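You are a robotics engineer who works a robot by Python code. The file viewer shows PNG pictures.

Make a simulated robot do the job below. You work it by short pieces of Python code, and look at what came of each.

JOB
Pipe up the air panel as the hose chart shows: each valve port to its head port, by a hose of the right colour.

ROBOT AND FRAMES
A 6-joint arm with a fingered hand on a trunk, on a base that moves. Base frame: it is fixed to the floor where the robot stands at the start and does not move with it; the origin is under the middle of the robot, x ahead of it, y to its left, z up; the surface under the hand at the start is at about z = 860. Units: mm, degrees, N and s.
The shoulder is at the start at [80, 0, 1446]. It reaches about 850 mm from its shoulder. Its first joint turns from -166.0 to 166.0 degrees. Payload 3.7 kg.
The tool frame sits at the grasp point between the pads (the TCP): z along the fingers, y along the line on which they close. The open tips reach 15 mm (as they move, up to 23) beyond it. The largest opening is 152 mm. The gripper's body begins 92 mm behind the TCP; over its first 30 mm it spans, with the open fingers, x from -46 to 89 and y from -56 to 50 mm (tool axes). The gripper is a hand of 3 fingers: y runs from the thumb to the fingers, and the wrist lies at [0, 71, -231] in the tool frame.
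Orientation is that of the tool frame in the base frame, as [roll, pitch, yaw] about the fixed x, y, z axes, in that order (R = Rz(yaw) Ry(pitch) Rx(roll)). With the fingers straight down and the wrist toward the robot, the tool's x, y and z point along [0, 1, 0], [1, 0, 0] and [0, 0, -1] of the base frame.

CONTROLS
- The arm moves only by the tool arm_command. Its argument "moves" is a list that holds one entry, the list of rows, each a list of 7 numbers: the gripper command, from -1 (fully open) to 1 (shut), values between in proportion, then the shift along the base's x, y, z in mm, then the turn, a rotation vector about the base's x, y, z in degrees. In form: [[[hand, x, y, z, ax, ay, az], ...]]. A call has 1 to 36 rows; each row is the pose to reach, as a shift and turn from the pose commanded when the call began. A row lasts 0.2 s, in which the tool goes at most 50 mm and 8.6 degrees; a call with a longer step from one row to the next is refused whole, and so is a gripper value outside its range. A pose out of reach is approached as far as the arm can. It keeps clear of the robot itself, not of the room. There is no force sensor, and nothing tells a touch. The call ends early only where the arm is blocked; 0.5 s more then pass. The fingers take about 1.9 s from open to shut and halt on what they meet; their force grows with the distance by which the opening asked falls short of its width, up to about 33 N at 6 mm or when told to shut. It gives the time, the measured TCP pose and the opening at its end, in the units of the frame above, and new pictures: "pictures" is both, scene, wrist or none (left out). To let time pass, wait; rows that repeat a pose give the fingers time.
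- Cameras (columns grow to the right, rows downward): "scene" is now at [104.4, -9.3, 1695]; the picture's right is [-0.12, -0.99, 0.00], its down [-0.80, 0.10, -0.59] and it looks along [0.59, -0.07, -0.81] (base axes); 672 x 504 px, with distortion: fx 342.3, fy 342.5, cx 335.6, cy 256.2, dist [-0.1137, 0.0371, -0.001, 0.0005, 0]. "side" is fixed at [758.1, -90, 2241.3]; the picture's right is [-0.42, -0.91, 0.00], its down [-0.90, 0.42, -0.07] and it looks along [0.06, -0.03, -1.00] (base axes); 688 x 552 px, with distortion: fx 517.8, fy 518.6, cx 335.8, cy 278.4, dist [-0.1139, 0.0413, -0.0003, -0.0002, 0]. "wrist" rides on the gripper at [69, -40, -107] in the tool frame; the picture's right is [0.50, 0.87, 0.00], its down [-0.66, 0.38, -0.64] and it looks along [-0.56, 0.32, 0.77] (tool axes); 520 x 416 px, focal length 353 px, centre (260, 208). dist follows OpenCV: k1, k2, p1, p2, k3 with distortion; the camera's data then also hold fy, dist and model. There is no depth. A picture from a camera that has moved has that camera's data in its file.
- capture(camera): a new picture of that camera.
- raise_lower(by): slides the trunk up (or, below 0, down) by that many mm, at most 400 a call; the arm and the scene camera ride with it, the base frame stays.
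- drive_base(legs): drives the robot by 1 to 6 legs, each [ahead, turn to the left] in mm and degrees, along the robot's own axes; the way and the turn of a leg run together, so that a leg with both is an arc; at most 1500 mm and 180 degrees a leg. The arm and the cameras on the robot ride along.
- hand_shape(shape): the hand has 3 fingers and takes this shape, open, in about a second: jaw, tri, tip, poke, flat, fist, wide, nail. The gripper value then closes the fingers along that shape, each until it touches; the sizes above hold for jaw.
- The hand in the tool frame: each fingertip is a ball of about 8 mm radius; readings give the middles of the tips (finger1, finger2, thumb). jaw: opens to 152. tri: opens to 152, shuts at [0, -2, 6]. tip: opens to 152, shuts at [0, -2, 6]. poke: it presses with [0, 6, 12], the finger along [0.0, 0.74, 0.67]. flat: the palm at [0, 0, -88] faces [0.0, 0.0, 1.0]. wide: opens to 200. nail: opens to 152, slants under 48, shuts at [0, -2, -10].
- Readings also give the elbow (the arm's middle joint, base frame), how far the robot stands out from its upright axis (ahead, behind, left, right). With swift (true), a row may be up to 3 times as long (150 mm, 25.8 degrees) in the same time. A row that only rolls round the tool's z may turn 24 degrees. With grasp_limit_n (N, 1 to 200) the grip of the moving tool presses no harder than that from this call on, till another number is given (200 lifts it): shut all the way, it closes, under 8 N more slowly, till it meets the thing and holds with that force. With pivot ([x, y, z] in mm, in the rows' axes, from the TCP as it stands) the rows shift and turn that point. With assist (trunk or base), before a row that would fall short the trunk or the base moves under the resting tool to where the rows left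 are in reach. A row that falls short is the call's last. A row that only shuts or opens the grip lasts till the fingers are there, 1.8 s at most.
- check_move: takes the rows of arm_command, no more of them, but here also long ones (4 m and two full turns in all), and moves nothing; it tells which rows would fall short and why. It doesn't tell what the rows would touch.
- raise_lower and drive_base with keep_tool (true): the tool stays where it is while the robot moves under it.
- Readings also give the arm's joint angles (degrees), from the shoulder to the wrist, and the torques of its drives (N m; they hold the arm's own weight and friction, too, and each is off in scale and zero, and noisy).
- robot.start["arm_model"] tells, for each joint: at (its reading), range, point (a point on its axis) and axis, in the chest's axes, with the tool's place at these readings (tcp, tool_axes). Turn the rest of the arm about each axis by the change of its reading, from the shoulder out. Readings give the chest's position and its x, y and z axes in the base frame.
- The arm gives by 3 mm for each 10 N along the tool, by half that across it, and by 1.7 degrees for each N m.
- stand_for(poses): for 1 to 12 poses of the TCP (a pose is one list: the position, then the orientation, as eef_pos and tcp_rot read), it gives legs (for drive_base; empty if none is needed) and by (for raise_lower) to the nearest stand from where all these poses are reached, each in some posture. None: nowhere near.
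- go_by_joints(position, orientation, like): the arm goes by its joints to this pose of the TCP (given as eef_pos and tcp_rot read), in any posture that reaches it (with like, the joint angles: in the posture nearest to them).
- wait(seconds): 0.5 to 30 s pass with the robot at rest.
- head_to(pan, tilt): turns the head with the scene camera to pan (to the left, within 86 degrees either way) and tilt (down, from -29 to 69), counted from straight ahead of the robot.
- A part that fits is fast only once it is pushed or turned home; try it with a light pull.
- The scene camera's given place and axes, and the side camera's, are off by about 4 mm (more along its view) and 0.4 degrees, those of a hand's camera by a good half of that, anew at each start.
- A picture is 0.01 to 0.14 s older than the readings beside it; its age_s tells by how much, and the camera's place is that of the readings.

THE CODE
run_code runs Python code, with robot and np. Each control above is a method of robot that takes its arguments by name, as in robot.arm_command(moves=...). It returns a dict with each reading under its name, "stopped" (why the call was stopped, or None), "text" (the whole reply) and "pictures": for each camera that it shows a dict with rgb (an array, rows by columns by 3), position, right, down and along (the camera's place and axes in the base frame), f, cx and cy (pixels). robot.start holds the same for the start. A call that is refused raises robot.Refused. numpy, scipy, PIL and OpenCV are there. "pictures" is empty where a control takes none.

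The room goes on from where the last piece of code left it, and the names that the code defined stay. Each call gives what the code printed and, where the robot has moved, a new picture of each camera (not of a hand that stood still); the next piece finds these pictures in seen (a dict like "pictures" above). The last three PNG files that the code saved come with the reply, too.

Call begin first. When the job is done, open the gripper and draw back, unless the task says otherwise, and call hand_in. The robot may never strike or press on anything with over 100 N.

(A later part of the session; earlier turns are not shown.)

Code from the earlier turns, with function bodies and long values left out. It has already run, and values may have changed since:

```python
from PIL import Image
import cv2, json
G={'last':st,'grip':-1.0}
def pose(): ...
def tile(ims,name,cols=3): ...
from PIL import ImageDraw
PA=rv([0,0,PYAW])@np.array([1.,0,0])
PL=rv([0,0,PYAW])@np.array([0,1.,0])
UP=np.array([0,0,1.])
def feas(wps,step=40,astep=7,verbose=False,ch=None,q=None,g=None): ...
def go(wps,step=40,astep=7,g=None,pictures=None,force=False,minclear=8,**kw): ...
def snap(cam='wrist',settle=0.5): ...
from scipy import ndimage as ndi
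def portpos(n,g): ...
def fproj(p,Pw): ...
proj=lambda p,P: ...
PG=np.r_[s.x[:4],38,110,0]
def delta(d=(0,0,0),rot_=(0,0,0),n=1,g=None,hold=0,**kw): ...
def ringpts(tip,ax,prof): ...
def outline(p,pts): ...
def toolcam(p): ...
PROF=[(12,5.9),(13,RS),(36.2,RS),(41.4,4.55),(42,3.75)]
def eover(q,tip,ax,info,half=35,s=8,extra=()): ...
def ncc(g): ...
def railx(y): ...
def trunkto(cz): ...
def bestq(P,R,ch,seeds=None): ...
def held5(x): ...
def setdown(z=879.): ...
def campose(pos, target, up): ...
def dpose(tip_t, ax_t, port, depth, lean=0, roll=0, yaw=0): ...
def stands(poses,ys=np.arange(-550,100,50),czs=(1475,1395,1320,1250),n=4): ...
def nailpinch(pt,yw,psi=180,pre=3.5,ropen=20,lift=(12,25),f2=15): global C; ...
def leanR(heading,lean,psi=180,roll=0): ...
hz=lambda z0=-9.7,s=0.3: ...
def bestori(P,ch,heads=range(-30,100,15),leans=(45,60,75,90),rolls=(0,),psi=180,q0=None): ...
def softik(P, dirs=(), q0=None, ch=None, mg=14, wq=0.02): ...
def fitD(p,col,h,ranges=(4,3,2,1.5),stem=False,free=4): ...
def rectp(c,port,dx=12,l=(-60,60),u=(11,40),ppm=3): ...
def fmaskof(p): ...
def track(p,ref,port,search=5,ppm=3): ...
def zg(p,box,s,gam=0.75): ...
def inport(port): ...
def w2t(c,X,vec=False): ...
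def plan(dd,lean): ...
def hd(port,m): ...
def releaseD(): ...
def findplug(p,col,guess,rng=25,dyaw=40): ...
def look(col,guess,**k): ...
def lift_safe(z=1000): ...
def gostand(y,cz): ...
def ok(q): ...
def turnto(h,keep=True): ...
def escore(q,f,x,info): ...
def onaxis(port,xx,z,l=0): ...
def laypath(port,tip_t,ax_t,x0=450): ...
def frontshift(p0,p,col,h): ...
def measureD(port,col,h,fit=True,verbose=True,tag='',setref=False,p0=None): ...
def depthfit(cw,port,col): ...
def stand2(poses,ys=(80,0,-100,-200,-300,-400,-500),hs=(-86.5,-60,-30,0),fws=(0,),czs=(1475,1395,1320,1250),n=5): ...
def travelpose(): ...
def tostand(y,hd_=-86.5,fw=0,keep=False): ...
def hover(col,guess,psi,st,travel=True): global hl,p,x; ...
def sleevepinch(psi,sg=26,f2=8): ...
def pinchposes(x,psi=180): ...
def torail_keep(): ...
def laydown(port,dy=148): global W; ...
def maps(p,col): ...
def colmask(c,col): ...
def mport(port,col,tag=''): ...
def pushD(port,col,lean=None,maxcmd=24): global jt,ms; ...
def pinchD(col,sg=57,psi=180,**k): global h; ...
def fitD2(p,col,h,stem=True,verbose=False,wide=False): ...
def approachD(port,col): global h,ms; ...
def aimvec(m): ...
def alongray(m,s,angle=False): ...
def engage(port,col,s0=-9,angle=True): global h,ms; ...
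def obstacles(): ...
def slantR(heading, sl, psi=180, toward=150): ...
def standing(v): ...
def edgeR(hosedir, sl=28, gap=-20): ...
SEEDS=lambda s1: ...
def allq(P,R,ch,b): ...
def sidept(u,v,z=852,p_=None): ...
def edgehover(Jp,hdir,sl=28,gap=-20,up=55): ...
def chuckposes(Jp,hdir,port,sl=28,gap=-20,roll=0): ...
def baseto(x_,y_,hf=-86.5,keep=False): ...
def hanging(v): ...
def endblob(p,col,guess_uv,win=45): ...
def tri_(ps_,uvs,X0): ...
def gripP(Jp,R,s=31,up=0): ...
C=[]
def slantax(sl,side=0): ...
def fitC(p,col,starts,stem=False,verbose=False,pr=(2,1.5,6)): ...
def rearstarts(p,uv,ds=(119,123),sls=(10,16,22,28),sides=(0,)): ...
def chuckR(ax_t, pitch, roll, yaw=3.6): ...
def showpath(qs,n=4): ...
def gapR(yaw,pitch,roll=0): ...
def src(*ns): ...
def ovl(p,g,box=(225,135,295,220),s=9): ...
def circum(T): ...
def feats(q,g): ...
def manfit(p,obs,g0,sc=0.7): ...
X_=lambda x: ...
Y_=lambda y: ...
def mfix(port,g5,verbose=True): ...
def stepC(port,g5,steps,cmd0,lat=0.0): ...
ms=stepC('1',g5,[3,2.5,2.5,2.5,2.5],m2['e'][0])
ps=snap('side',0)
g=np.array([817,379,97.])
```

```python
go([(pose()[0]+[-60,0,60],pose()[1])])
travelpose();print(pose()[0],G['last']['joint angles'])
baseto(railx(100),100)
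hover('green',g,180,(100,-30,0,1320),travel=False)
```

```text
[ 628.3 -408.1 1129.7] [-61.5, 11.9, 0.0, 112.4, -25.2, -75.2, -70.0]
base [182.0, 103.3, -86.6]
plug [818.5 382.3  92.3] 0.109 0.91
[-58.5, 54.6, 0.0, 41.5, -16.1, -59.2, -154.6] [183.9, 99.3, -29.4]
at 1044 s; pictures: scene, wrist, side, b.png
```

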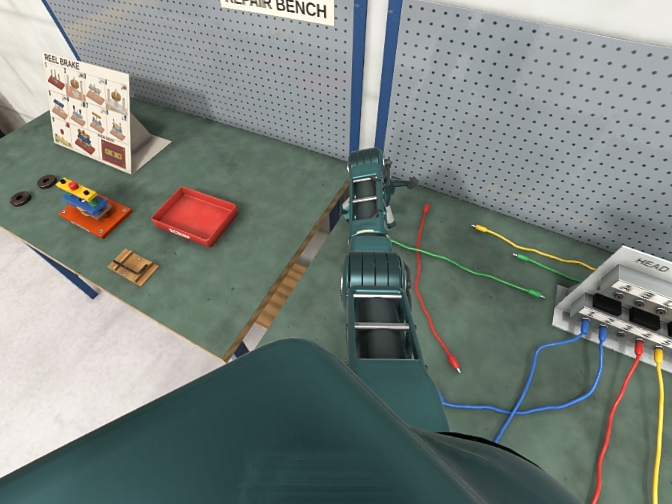

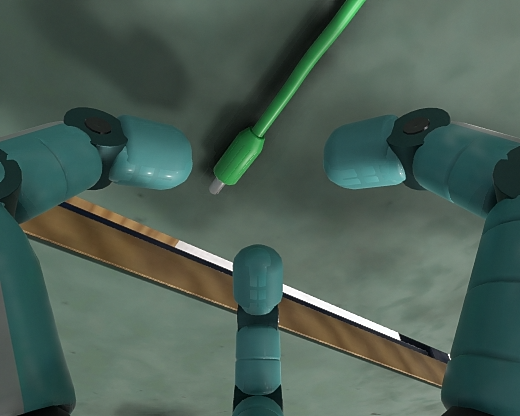

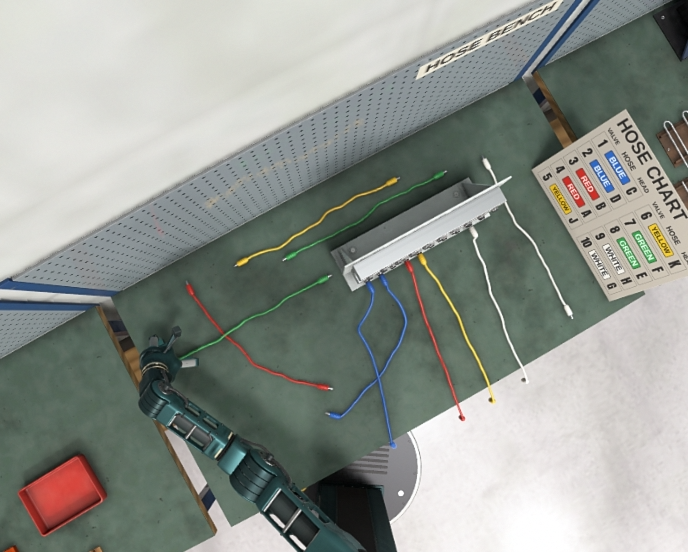

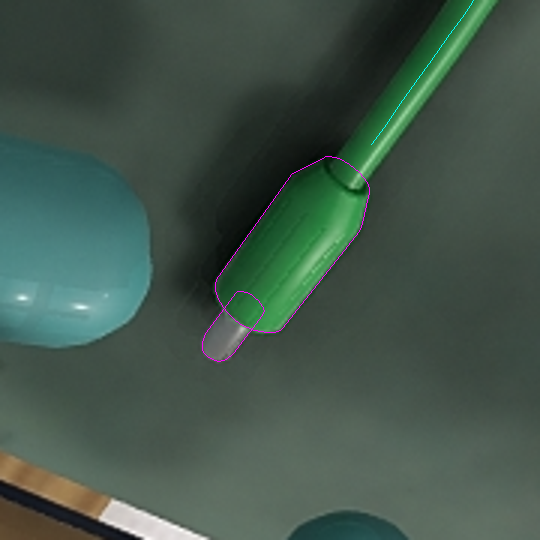

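```python
pinchD('green')
h,info=fitD2(C[-1],'green',[-13,-6,-9.7,185,2],wide=True);print(h.round(1),round(info['rms'],2),info['n'],held5(h))
Image.fromarray(eover(toolcam(C[-1]),*held5(h),info,half=45,s=6)).save('/tmp/b.png')
```

```text
[820.36 325.35 865.5 ] [820.75 325.36 865.5 ] 93.86957818121164
down [816.8 326.  857.5] 24.2 [ 16.9  10.9 -11.1 -16.2   9.5 -11.2  -0.2 -19.3  -9.3]
shut [818.6 324.8 857. ] 8.6 [ 10.6   6.1 -10.3  -9.4   4.4 -10.9   0.4 -13.   -9.5]
lift [817.1 324.5 865.9] 7.9 [ 10.6   6.1 -10.3  -9.    5.1  -9.4   0.4 -13.   -9.5]
lift [816.9 325.4 890.1] 7.9 [ 10.6   6.1 -10.3  -9.    5.1  -9.4   0.4 -13.   -9.5]
firm [816.9 325.4 890.1] 7.0 [ 10.    6.3 -10.   -7.8   4.8 -10.9  -0.3 -11.7 -10. ]
[-13.7  -6.6  -9.7 188.1   0.4] 0.45 135
[-13.6  -6.5  -9.7 188.2   0.3] 0.42 134 (array([-55.17, -12.51,  -9.5 ]), array([-0.99, -0.14,  0.  ]))
at 1054 s; pictures: scene, wrist, side, a.png, b.png
```

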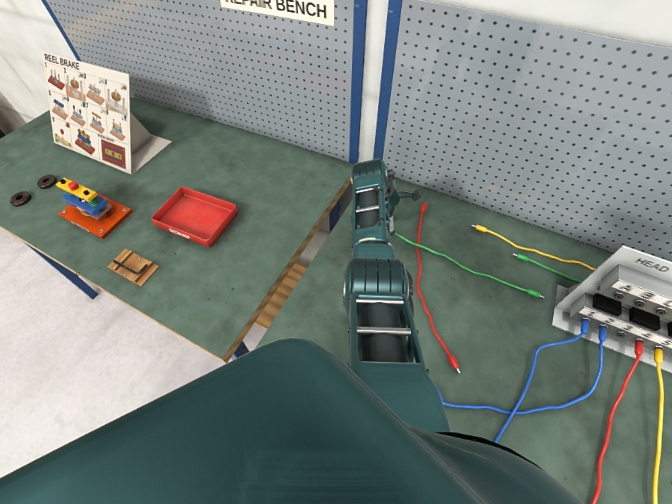

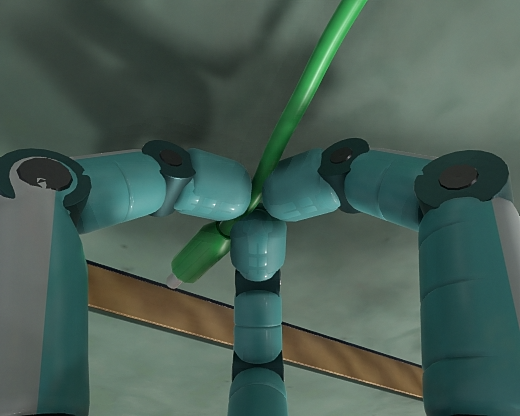

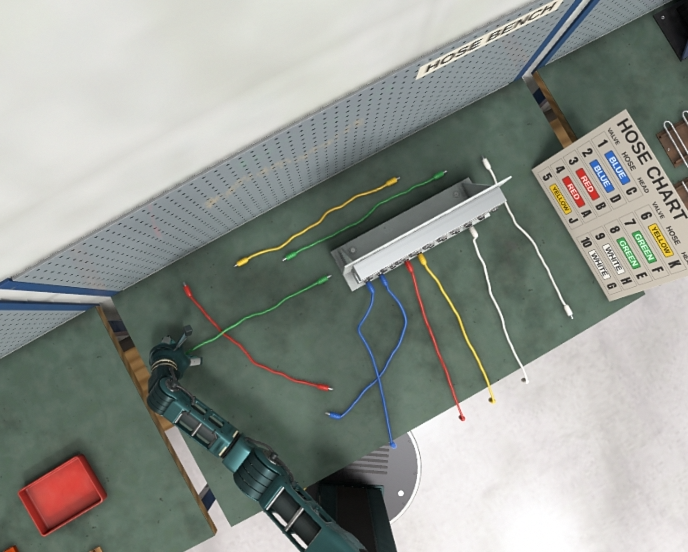

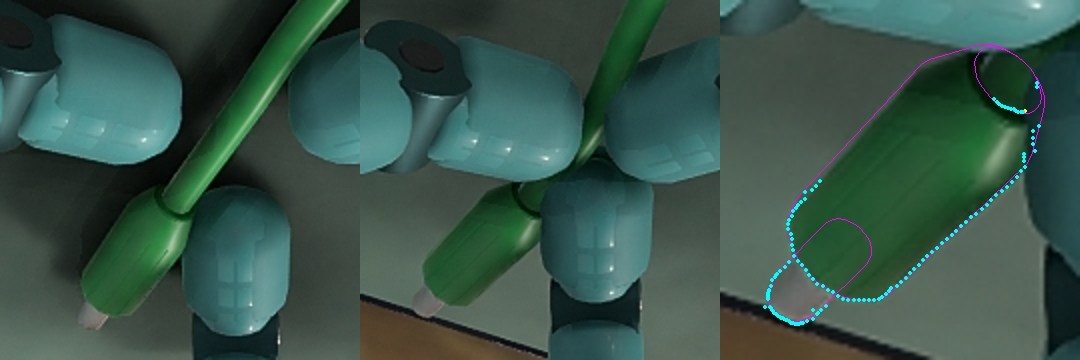

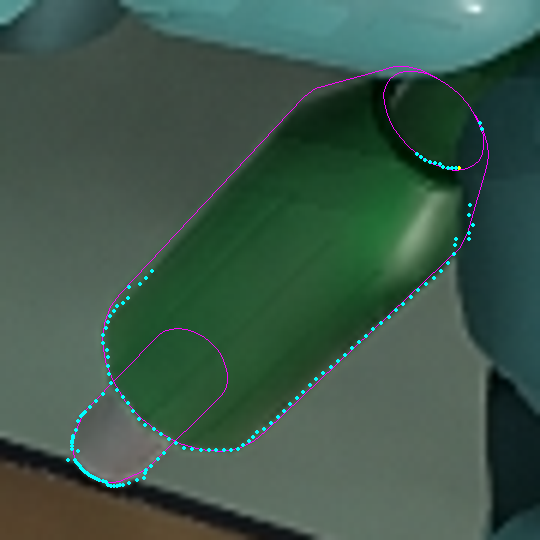

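```python
trunkto(1475)
W=[([790,250,1150],leanR(90,30)),([720,170,1260],leanR(90,60)),([640,100,1365],leanR(90,88))]
print(feas(W,25,6))
```

```text
{'margin': 14.7, 'err': 0.0, 'maxjump': 14.7, 'q': array([   1.67,   26.41,    0.  ,  116.54,   82.26,  -86.08, -127.93]), 'clear': (179.7, 'peg', 'th')}
at 1056 s; pictures: scene, wrist, side
```

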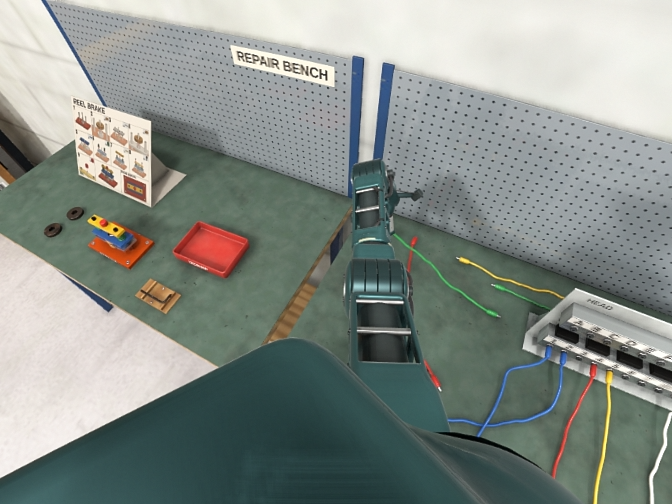

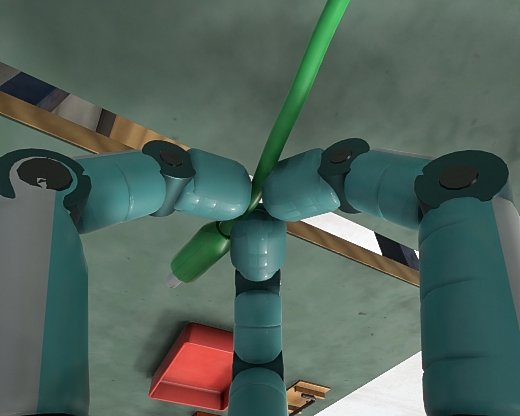

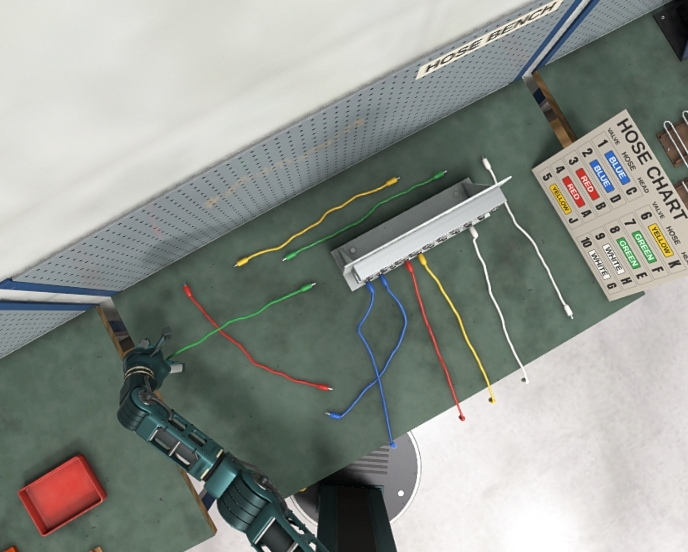

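```python
go(W,step=25,astep=6)
torail_keep()
pa_=snap();print(G['last']['robot x, y, heading'],pose()[0])
laydown('8')
pb_=snap()
Image.fromarray(np.hstack([pa_['rgb'],pb_['rgb']])).save('/tmp/a.png')
```

```text
[185.0, 103.6, -86.9] [ 639.4  100.4 1365.7]
{'margin': 4.9, 'err': 0.0, 'maxjump': 13.5, 'q': array([-87.49,  32.93,   0.  ,  51.96, -40.07, -78.64, -95.2 ]), 'clear': (58.7, 'headfit', 'palm')}
at 1089 s; pictures: scene, wrist, side, a.png
```

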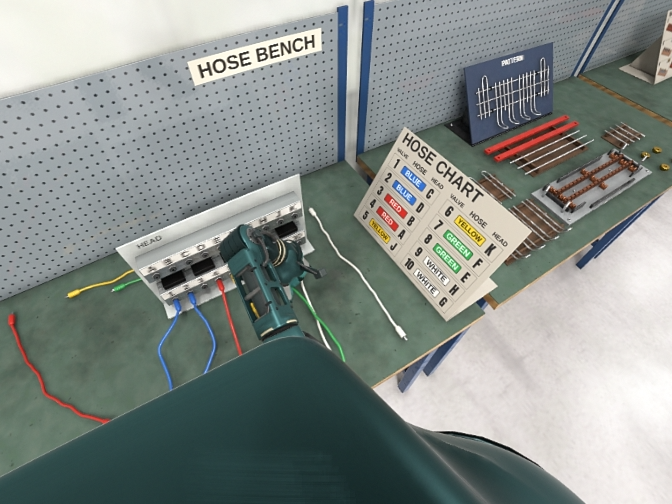

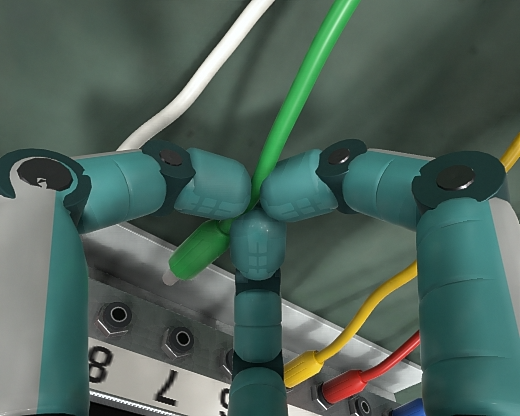

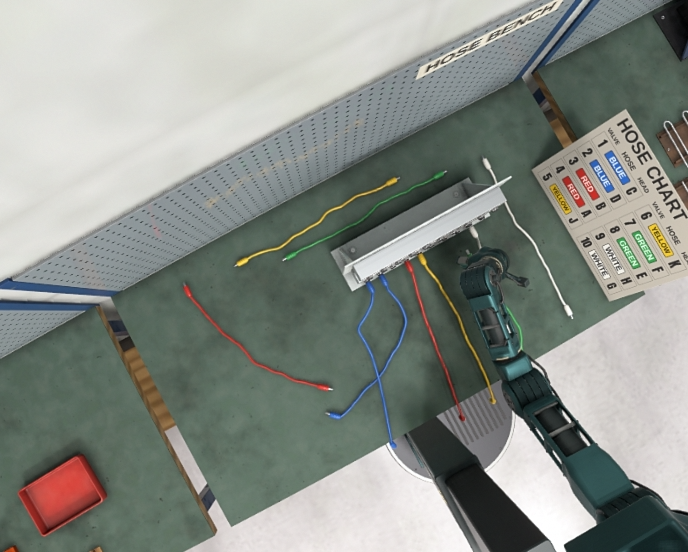

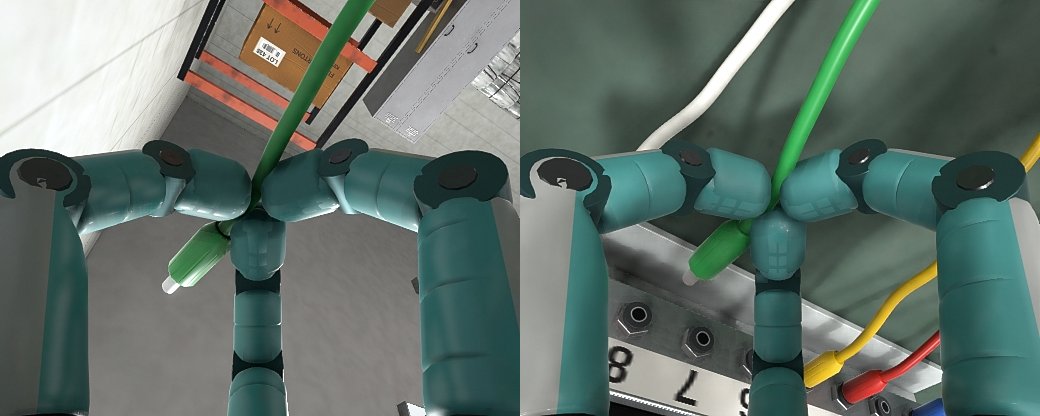

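```python
h,info=fitD2(pb_,'green',h,wide=True);print(h.round(1),round(info['rms'],2),info['n'])
approachD('8','green')
```

```text
[-12.8  -7.4  -9.7 189.9   0.8] 0.47 122
 dlu [-50.5   2.5   8.6] s -42.3 perp [-19.7  12.7 -17.1] ang [-1.8 -0.7] h  sh [0. 0.] ['3', '7', '8'] [ 1.   3.5 -1. ] tq6 0.46
 dlu [-21.8  -0.   -0.2] s -16.2 perp [-10.    4.1  -9.9] ang [0.1 0. ] h  sh [0. 0.] ['7', '8'] [ 0.2  3.7 -0.2] tq6 0.54
 dlu [-9.5 -4.1  8.3] s -13.3 perp [ 0.4 -0.2  0.4] ang [0.1 0.2] h [-12.7  -7.3  -9.7 189.8   0.7] sh [0. 0.] 0.91 [ 0.4  3.  -0.9] tq6 0.54
 dlu [-6.8 -2.5  6.6] s -9.7 perp [0.4 0.4 0.7] ang [ 0.2 -0.1] h [-12.8  -7.2  -9.7 189.9   0.9] sh [0. 0.] 0.9 [ 0.3  4.4 -0.1] tq6 0.45
 dlu [-4.5 -1.4  3.8] s -6.0 perp [0.  0.3 0.2] ang [0.1 0. ] h  sh [ 0.1 -0.1] 0.89 [0.4 2.5 0. ] tq6 0.47
 dlu [-2.3 -1.   2.1] s -3.3 perp [ 0.1 -0.   0.1] ang [0. 0.] h  sh [ 0.  -0.1] 0.87 [ 0.4  3.1 -1.4] tq6 0.37
 dlu [-1.2 -0.8  1.7] s -2.1 perp [ 0.4 -0.2  0.4] ang [0.2 0.1] h  sh [ 0.  -0.1] 0.88 [0.4 2.4 0.5] tq6 0.46
 dlu [0.5 0.1 1.1] s -0.3 perp [0.7 0.2 1. ] ang [ 0.1 -0.1] h  sh [ 0.1 -0. ] 0.87 [ 0.4  2.2 -0.3] tq6 0.51
 dlu [ 0.9  0.9 -1. ] s 1.5 perp [-0.2  0.4 -0.1] ang [0.2 0. ] h  sh [-2.9  1.6] 0.87 [ 0.4  3.2 -0.7] tq6 0.48
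at 1100 s; pictures: scene, wrist, side, a.png
```

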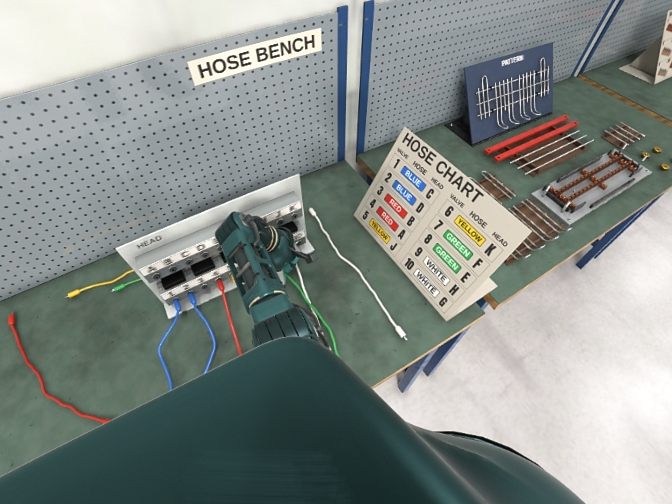

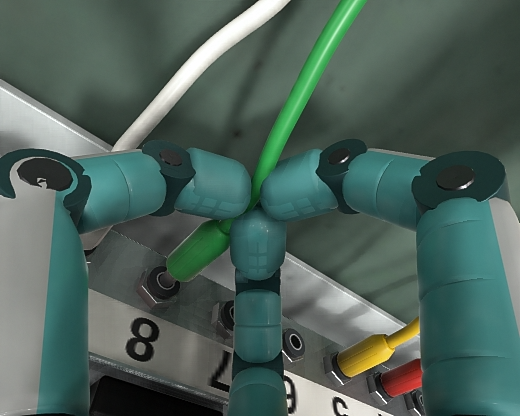

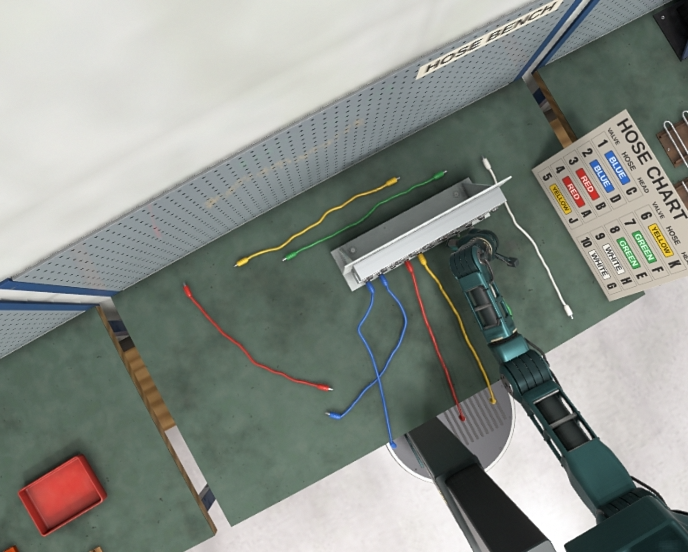

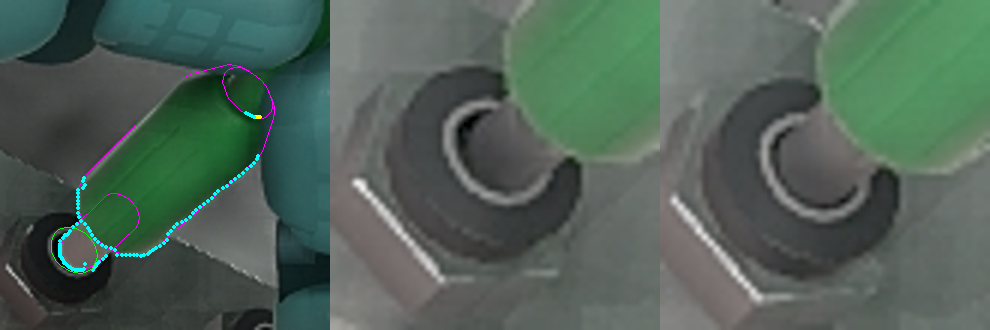

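```python
print(pushD('8','green'))
```

```text
depth 1.0 hand [ 0.9  0.8 -1.1] trk 0.88 clr 9.2 tq [3.06, -0.51, 0.53, 0.19] 5.4
cmd 1.5 depth 2.0 hand [ 2.   0.2 -0.6] trk 0.87 clr 7.0 tq [3.15, -0.5, 0.88, 0.35] 4.9
cmd 4.0 depth 3.0 hand [ 4.9  0.7 -1.4] trk 0.93 clr 11.5 tq [4.87, -0.56, 1.24, 0.46] 4.9
cmd 6.5 depth 3.5 hand [ 4.2 -0.8  0.9] trk 0.9 clr 13.0 tq [4.48, -0.42, 1.44, 0.62] 4.9
cmd 9.0 depth 5.25 hand [8.6 0.5 0.2] trk 0.85 clr 13.9 tq [4.3, -0.41, 1.68, 0.53] 4.9
cmd 11.5 depth 2.75 hand [ 9.1 -0.1 -0.1] trk 0.82 clr 15.2 tq [4.54, -0.23, 1.97, 0.7] 4.9
cmd 14.0 depth 2.5 hand [10.7 -0.3 -0.5] trk 0.81 clr 14.5 tq [5.19, -0.29, 2.48, 0.87] 4.9
cmd 16.5 depth 2.5 hand [13.1  0.5 -1.4] trk 0.79 clr 13.6 tq [5.87, -0.32, 2.65, 0.89] 4.9
cmd 19.0 depth 2.5 hand [12.9 -0.  -1.4] trk 0.8 clr 12.4 tq [6.67, -0.55, 3.55, 1.18] 4.8
cmd 21.5 depth 3.25 hand [14.5  0.5 -1.4] trk 0.79 clr 10.1 tq [6.65, -0.55, 3.92, 1.32] 4.9
cmd 24.0 depth 2.5 hand [15.9  0.9 -1.4] trk 0.79 clr 10.1 tq [6.79, -0.61, 4.47, 1.43] 4.6
False
at 1115 s; pictures: scene, wrist, side, a.png
```

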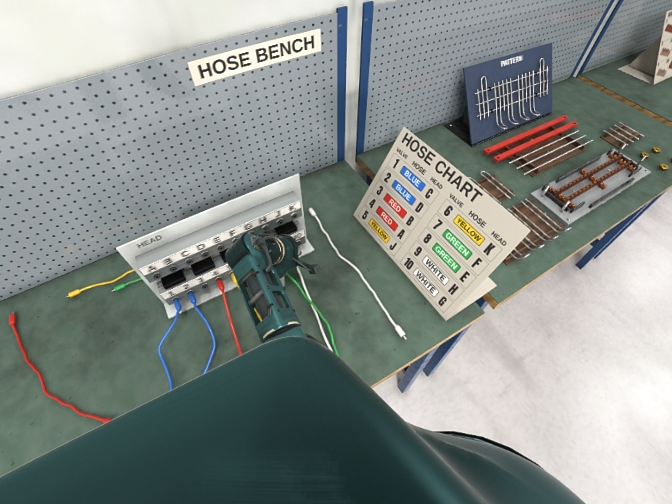

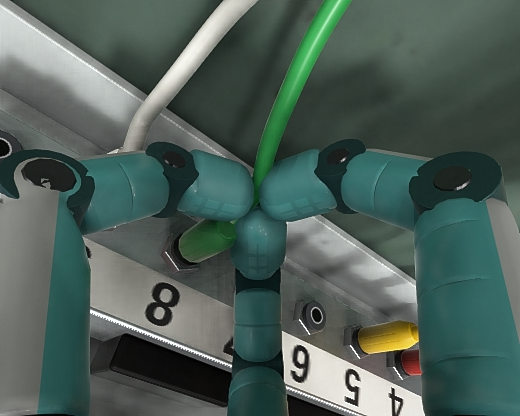

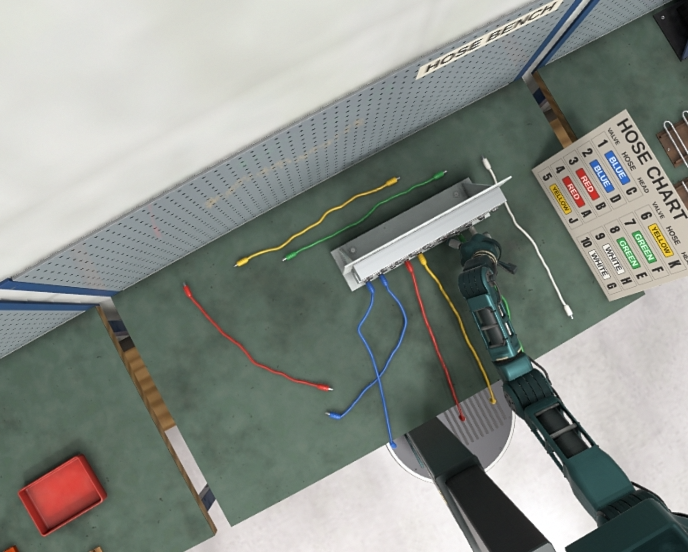

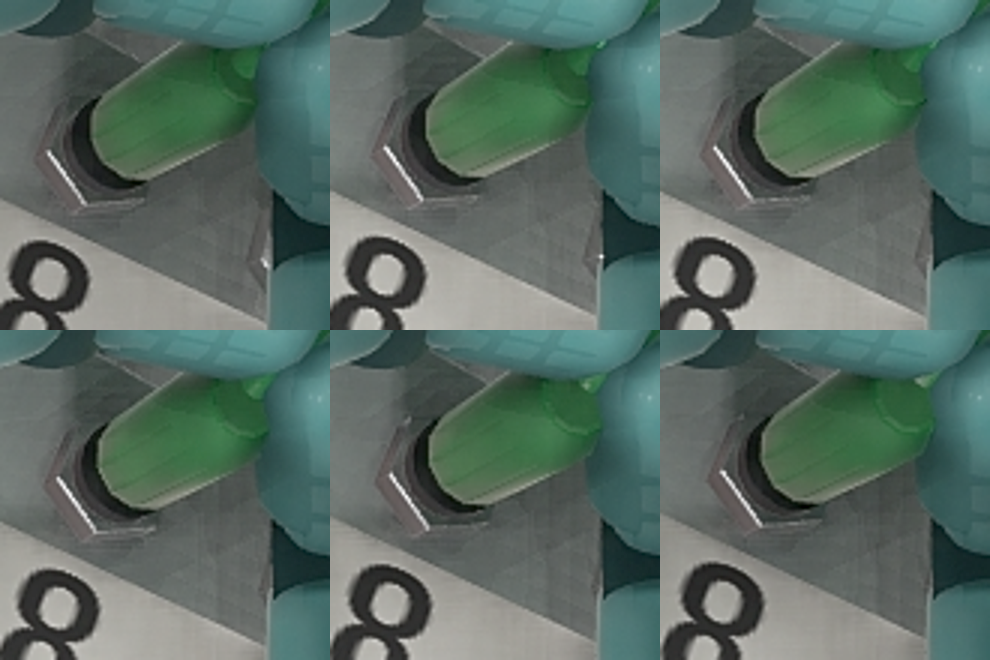

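```python
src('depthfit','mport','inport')
def depov(cw,port,ds=(6,9,12),half=40,s=6):
    X=portpos(port,PG);u,v=proj(cw,X-PA*10)[0].round().astype(int);box=(u-half,v-half,u+half,v+half);out=[]
    for d in ds:
        I=Image.fromarray(zg(cw,box,s));dr=ImageDraw.Draw(I);tr=lambda uv:[tuple(z) for z in (uv-[box[0],box[1]]+.5)*s]
        for pr in (PROF,[PROF[-1]]): dr.line(tr(outline(cw,ringpts(X+PA*d,PA,pr))),fill=(255,0,255))
        dr.text((5,5),str(d),fill=(255,255,0));out.append(np.array(I))
    return np.hstack(out)
Image.fromarray(np.vstack([depov(ms[-1]['cw'],'8'),depov(ms[-5]['cw'],'8')])).save('/tmp/a.png')
```

```text
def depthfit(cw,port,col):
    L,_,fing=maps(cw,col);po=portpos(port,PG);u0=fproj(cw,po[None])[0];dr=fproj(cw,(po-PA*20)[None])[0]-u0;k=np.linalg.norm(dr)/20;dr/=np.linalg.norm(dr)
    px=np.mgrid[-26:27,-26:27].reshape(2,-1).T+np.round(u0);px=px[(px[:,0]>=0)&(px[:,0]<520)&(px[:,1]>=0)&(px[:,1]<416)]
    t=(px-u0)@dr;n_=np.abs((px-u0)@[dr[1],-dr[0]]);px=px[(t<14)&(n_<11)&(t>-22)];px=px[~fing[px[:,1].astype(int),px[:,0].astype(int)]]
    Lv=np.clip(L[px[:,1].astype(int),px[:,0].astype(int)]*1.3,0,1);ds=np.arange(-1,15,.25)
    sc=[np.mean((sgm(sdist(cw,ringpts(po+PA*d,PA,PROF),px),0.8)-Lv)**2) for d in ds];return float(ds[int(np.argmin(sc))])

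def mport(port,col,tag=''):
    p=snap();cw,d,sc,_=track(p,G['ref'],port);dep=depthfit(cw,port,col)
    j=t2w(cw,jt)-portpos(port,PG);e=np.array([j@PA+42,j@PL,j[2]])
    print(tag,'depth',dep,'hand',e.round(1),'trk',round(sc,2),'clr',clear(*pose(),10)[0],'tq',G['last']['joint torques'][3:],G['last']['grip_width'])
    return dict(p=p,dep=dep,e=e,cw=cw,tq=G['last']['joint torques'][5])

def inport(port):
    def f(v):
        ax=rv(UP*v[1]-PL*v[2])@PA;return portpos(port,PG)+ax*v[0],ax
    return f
at 1115 s; pictures: a.png
```

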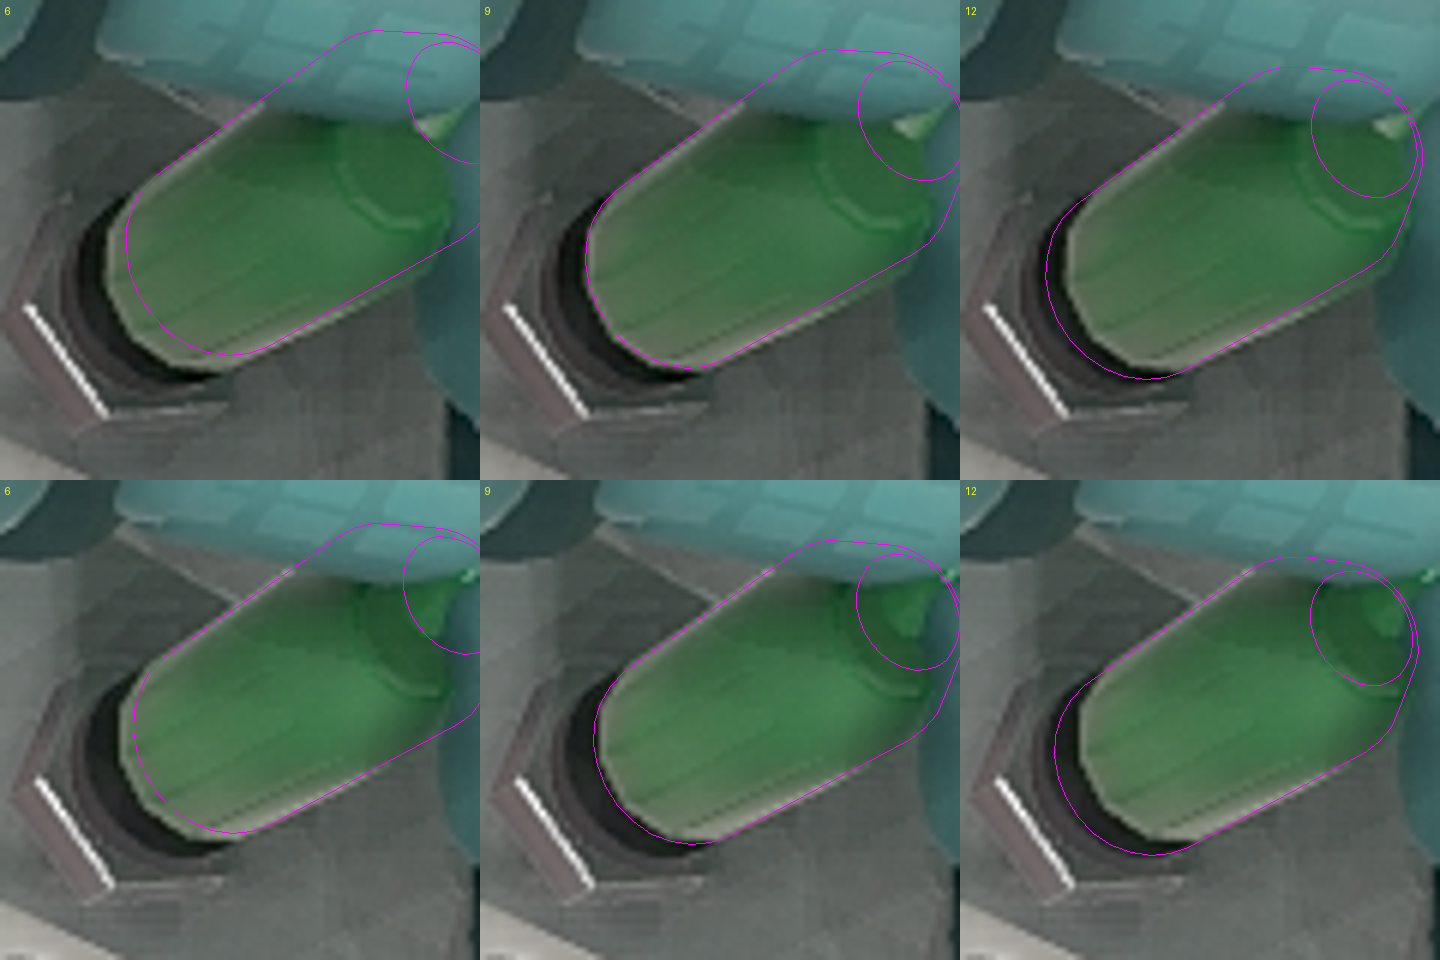

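```python
from scipy.optimize import minimize
def gradim(p,sg=0.7):
    im=np.sqrt(p['rgb'].astype(np.float32)/255)*255;im=cv2.GaussianBlur(im,(0,0),sg)
    return cv2.Sobel(im,cv2.CV_32F,1,0,ksize=3)/8,cv2.Sobel(im,cv2.CV_32F,0,1,ksize=3)/8
def outl(q,tip,ax,prof,step=1.0):
    uv=outline(q,ringpts(tip,ax,prof));uv=np.array(uv);d=np.r_[0,np.cumsum(np.linalg.norm(np.diff(uv,axis=0),axis=1))]
    t=np.linspace(0,d[-1],140,endpoint=False);U=np.c_[np.interp(t,d,uv[:,0]),np.interp(t,d,uv[:,1])]
    T=np.roll(U,-1,0)-np.roll(U,1,0);T/=np.linalg.norm(T,axis=1)[:,None]+1e-9
    return U,T[:,::-1]*[1,-1],d[-1]/140
def gscore(q,GR,tip,ax,fing=None,cap=14,rear=True):
    sc=0
    for pr,w in ((PROF,1),([PROF[-2]],0.5)):
        if pr is not PROF and not rear: continue
        U,N,ds=outl(q,tip,ax,pr);co=[U[:,1],U[:,0]]
        g=np.linalg.norm(np.stack([ndi.map_coordinates(GR[0][...,c],co,order=1)*N[:,0]+ndi.map_coordinates(GR[1][...,c],co,order=1)*N[:,1] for c in range(3)],-1),axis=1)
        g=cap*np.tanh(g/cap)
        if fing is not None: g=np.where(ndi.map_coordinates(fing.astype(np.float32),co,order=0)>0.5,3,g)
        sc+=w*g.sum()*ds
    return sc
def depthfit2(cw,port,col,tilt=True,d0=None):
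    GR=gradim(cw);fing=ndi.binary_dilation(maps(cw,col)[2],iterations=2);f=inport(port);best=[]
    for d in (np.arange(0,14.1,1.) if d0 is None else [d0]):
        for tl,tu in ([(0,0)]+([(a,b) for a in (-6,-3,0,3,6) for b in (-8,-4,0,4,8)] if tilt else [])):
            best.append((gscore(cw,GR,*f([d,tl,tu]),fing)-0.8*(tl*tl+tu*tu),d,tl,tu))
    best.sort(reverse=True);out=[]
    for b in best[:3]:
        s=minimize(lambda v:-gscore(cw,GR,*f(v),fing)+0.8*(v[1]**2+v[2]**2),np.array(b[1:],float),method='Nelder-Mead',options=dict(xatol=.1,fatol=.5,initial_simplex=np.array(b[1:],float)+np.r_[np.zeros((1,3)),np.diag([.6,1.5,1.5])]));out.append((s.fun,s.x))
    return min(out,key=lambda o:o[0])[1]
import time;t0=time.time()
vs=[depthfit2(m['cw'],'8','green') for m in ms];print(time.time()-t0)
for v in vs: print(v.round(1))
def vov(cw,port,v,half=40,s=5):
    X=portpos(port,PG);u,v_=proj(cw,X-PA*10)[0].round().astype(int);box=(u-half,v_-half,u+half,v_+half);tip,ax=inport(port)(v)
    I=Image.fromarray(zg(cw,box,s));dr=ImageDraw.Draw(I);tr=lambda uv:[tuple(z) for z in (uv-[box[0],box[1]]+.5)*s]
    for pr in (PROF,[PROF[-2]]): dr.line(tr(outline(cw,ringpts(tip,ax,pr))),fill=(255,0,255))
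    dr.line(tr(outline(cw,ringpts(X,PA,[(0,7.5)]))),fill=(255,255,0))
    dr.text((5,5),str(np.round(v,1)),fill=(255,255,0));return np.array(I)
tile([vov(ms[i]['cw'],'8',vs[i]) for i in (0,3,4,5,8,10)],'a.png',3)
```

```text
23.081454515457153
[ 2.  -0.   0.7]
[10.2 -4.8  7.6]
[ 8.5  1.2 -2.1]
[14.  -3.5  4.8]
[13.6  0.9 -5.6]
[13.8 -4.3  3.7]
[ 8.7  0.1 -0.5]
[13.4 -2.2  1.4]
[13.4 -0.8  1.3]
[13.2 -0.7 -0.1]
[13.6 -1.3 -1.6]
at 1115 s; pictures: a.png
```

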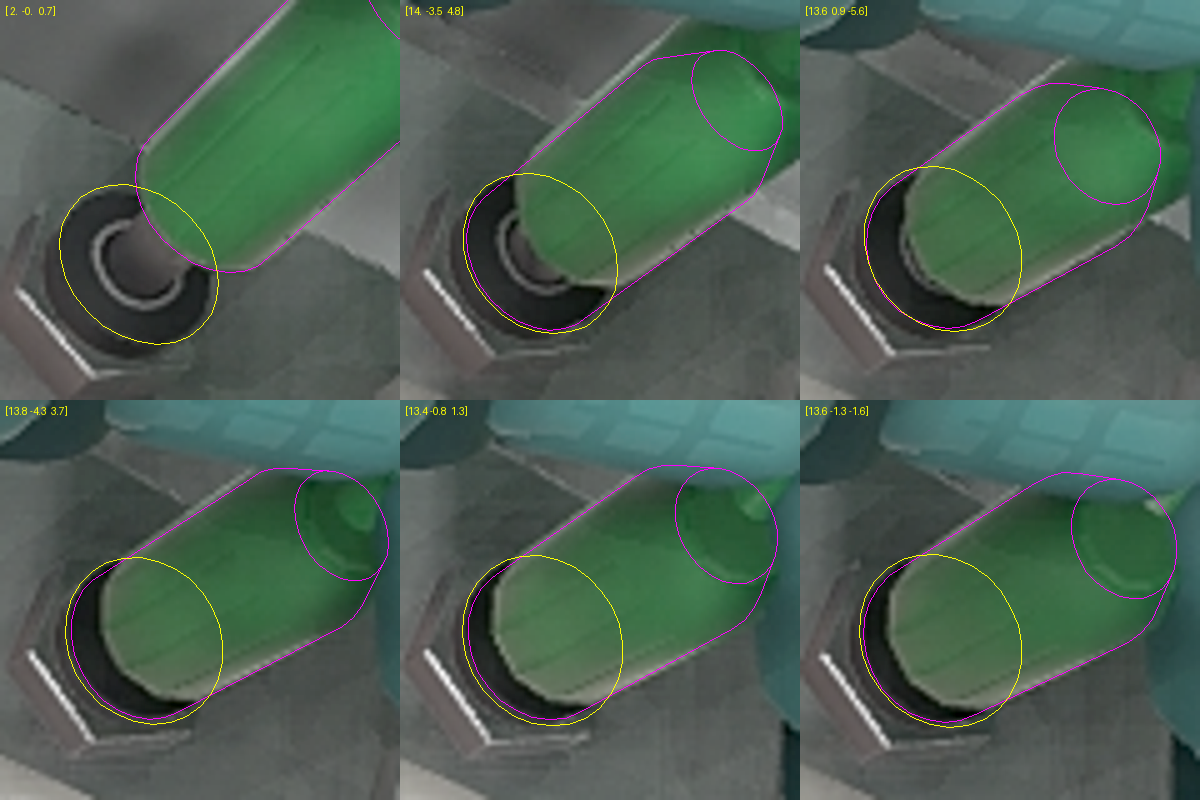

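```python
def frontdepth(cw,port,v=(0,0),ds=np.arange(0,14.1,.25)):
    im=cv2.GaussianBlur(np.sqrt(cw['rgb'].astype(np.float32).max(-1)/255)*255,(0,0),0.5);f=inport(port);sc=[]
    po=portpos(port,PG);u0=fproj(cw,po[None])[0];dr=u0-fproj(cw,(po-PA*20)[None])[0];dr/=np.linalg.norm(dr)
    for d in ds:
        U,N,_=outl(cw,*f([d,v[0],v[1]]),PROF[:2]+[(18,6.88)]);N=N*np.sign(((U-U.mean(0))*N).sum(1))[:,None];k=N@dr>0.55
        a_=ndi.map_coordinates(im,(U[k]-N[k]*1.0).T[::-1],order=1);b_=ndi.map_coordinates(im,(U[k]+N[k]*1.0).T[::-1],order=1);sc.append(np.mean(np.clip(a_-b_,-60,60)))
    i=int(np.argmax(sc));return float(ds[i]),round(float(sc[i]),1)
def tiltfit(cw,port,col,d):
    GR=gradim(cw);fing=ndi.binary_dilation(maps(cw,col)[2],iterations=2);f=inport(port)
    b=max((gscore(cw,GR,*f([d,a,b]),fing),a,b) for a in np.arange(-12,12.1,1.5) for b in np.arange(-12,12.1,1.5))
    return np.array([d,b[1],b[2]])
print([frontdepth(m['cw'],'8') for m in ms])
vs={}
for i in (0,3,4,5,8,10):
    d=frontdepth(ms[i]['cw'],'8')[0];v=tiltfit(ms[i]['cw'],'8','green',d);v[0]=frontdepth(ms[i]['cw'],'8',v[1:])[0];vs[i]=v
tile([vov(ms[i]['cw'],'8',vs[i]) for i in vs],'a.png',3)
```

```text
[(1.75, 31.9), (2.75, 34.1), (4.0, 40.3), (5.0, 44.8), (7.5, 47.5), (8.0, 60.0), (8.25, 60.0), (9.0, 60.0), (8.75, 60.0), (9.0, 60.0), (9.5, 60.0)]
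at 1115 s; pictures: a.png
```

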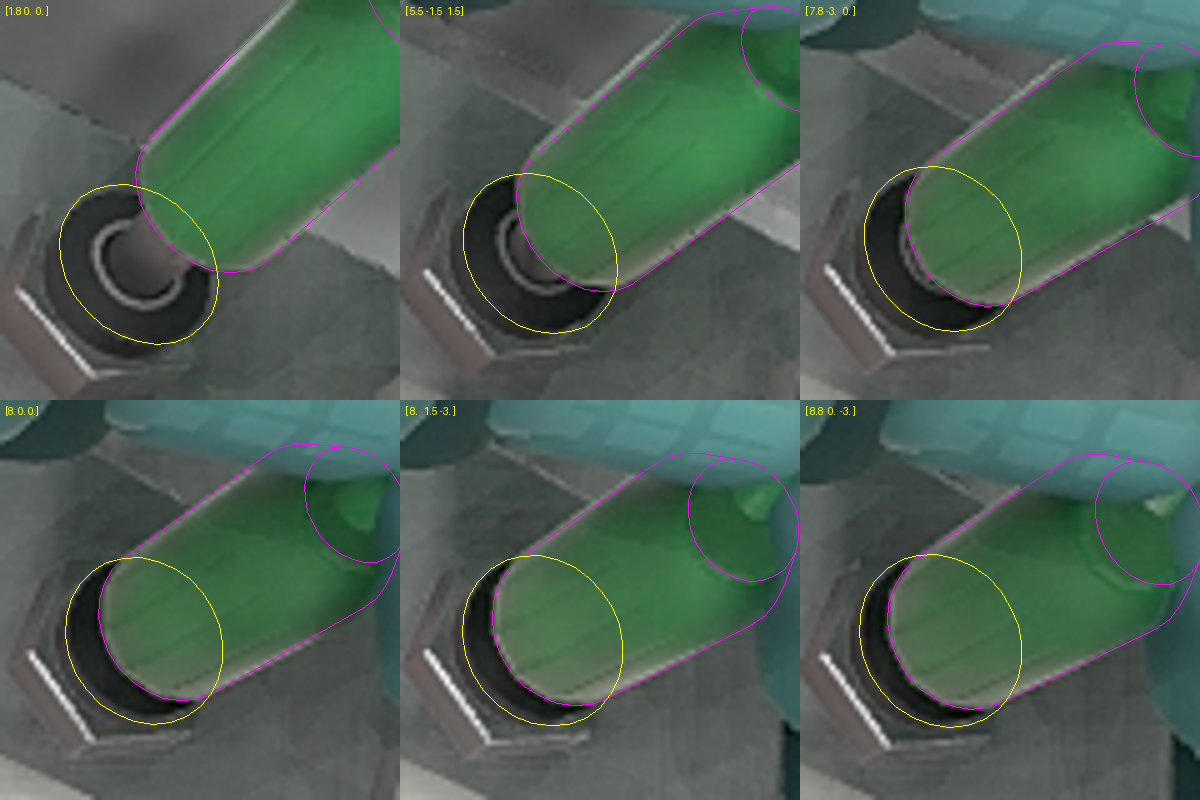

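```python
depthfit=lambda cw,port,col:frontdepth(cw,port)[0]
mm=[]
for d,u in ((-5,-1),(-5,-1),(-3,-0.5)):
    delta(PA*d+UP*u,n=2);mm.append(mport('8','green',tag='%d'%d))
tile([vov(m['cw'],'8',[m['dep'],0,0]) for m in mm],'a.png',3)
```

```text
-5 depth 9.25 hand [14.7  0.7 -1.6] trk 0.79 clr 10.5 tq [6.61, -0.58, 2.81, 0.93] 4.6
-5 depth 8.75 hand [12.   0.4 -2.1] trk 0.8 clr 12.3 tq [4.67, -0.59, 1.89, 0.64] 4.6
-3 depth 9.75 hand [11.3  0.3 -1.8] trk 0.8 clr 13.9 tq [4.47, -0.47, 1.39, 0.43] 4.6
at 1118 s; pictures: scene, wrist, side, a.png
```

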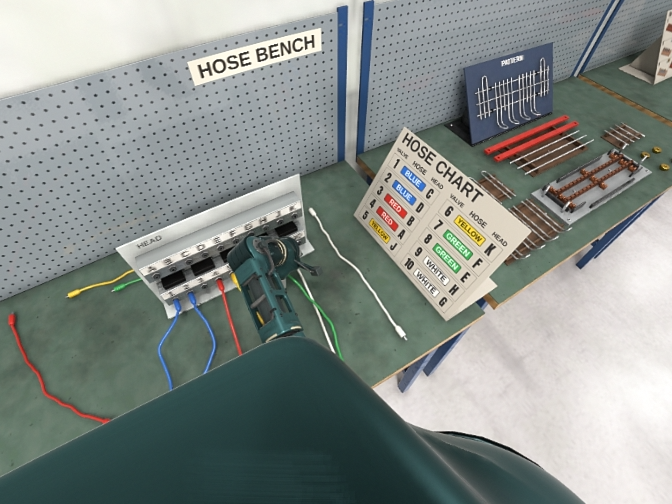

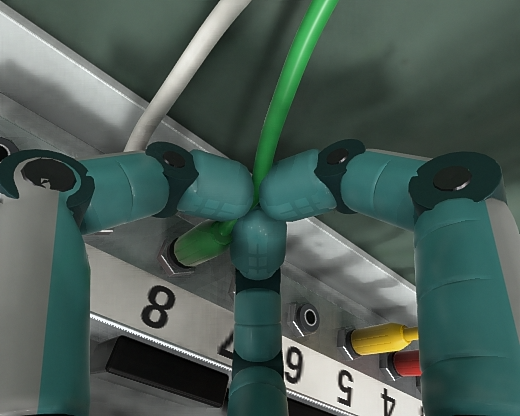

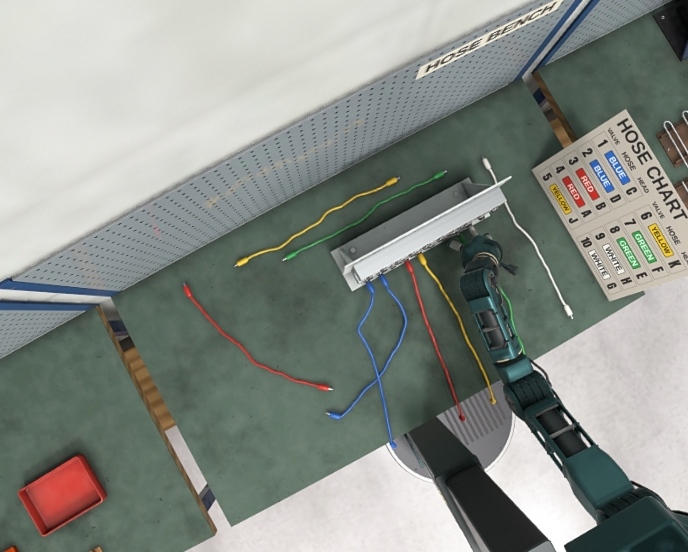

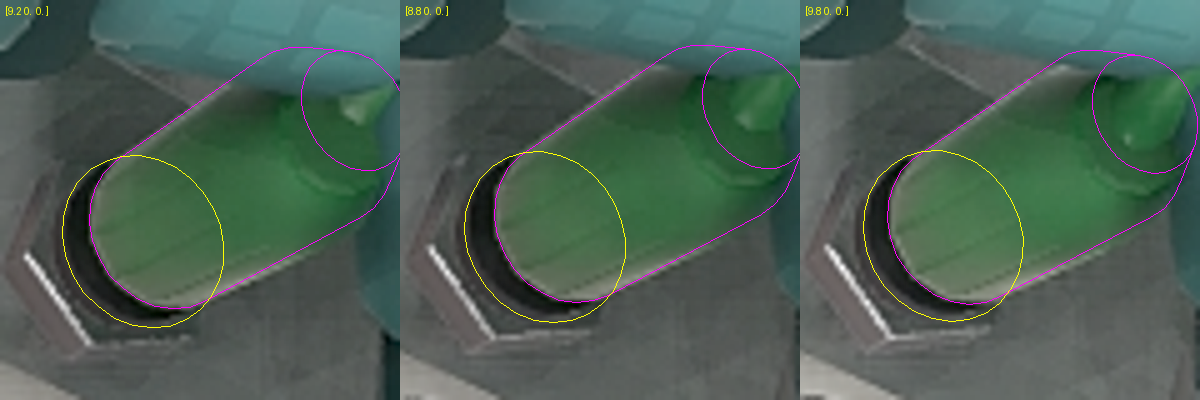

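```python
mm=[]
for d,u in ((-1,-3.5),(4,-0.5),(4,-0.5)):
    delta(PA*d+UP*u,n=2);mm.append(mport('8','green',tag='%d'%d))
tile([vov(m['cw'],'8',[m['dep'],0,0]) for m in mm],'a.png',3)
```

```text
-1 depth 7.75 hand [10.5  0.2 -4.7] trk 0.79 clr 14.3 tq [4.5, -0.41, 1.24, 0.43] 4.6
4 depth 7.75 hand [12.5  0.2 -5.5] trk 0.78 clr 12.5 tq [4.65, -0.3, 1.97, 0.68] 4.6
4 depth 7.25 hand [12.9  0.1 -6.4] trk 0.73 clr 11.4 tq [5.11, -0.38, 3.05, 1.0] 4.6
at 1122 s; pictures: scene, wrist, side, a.png
```

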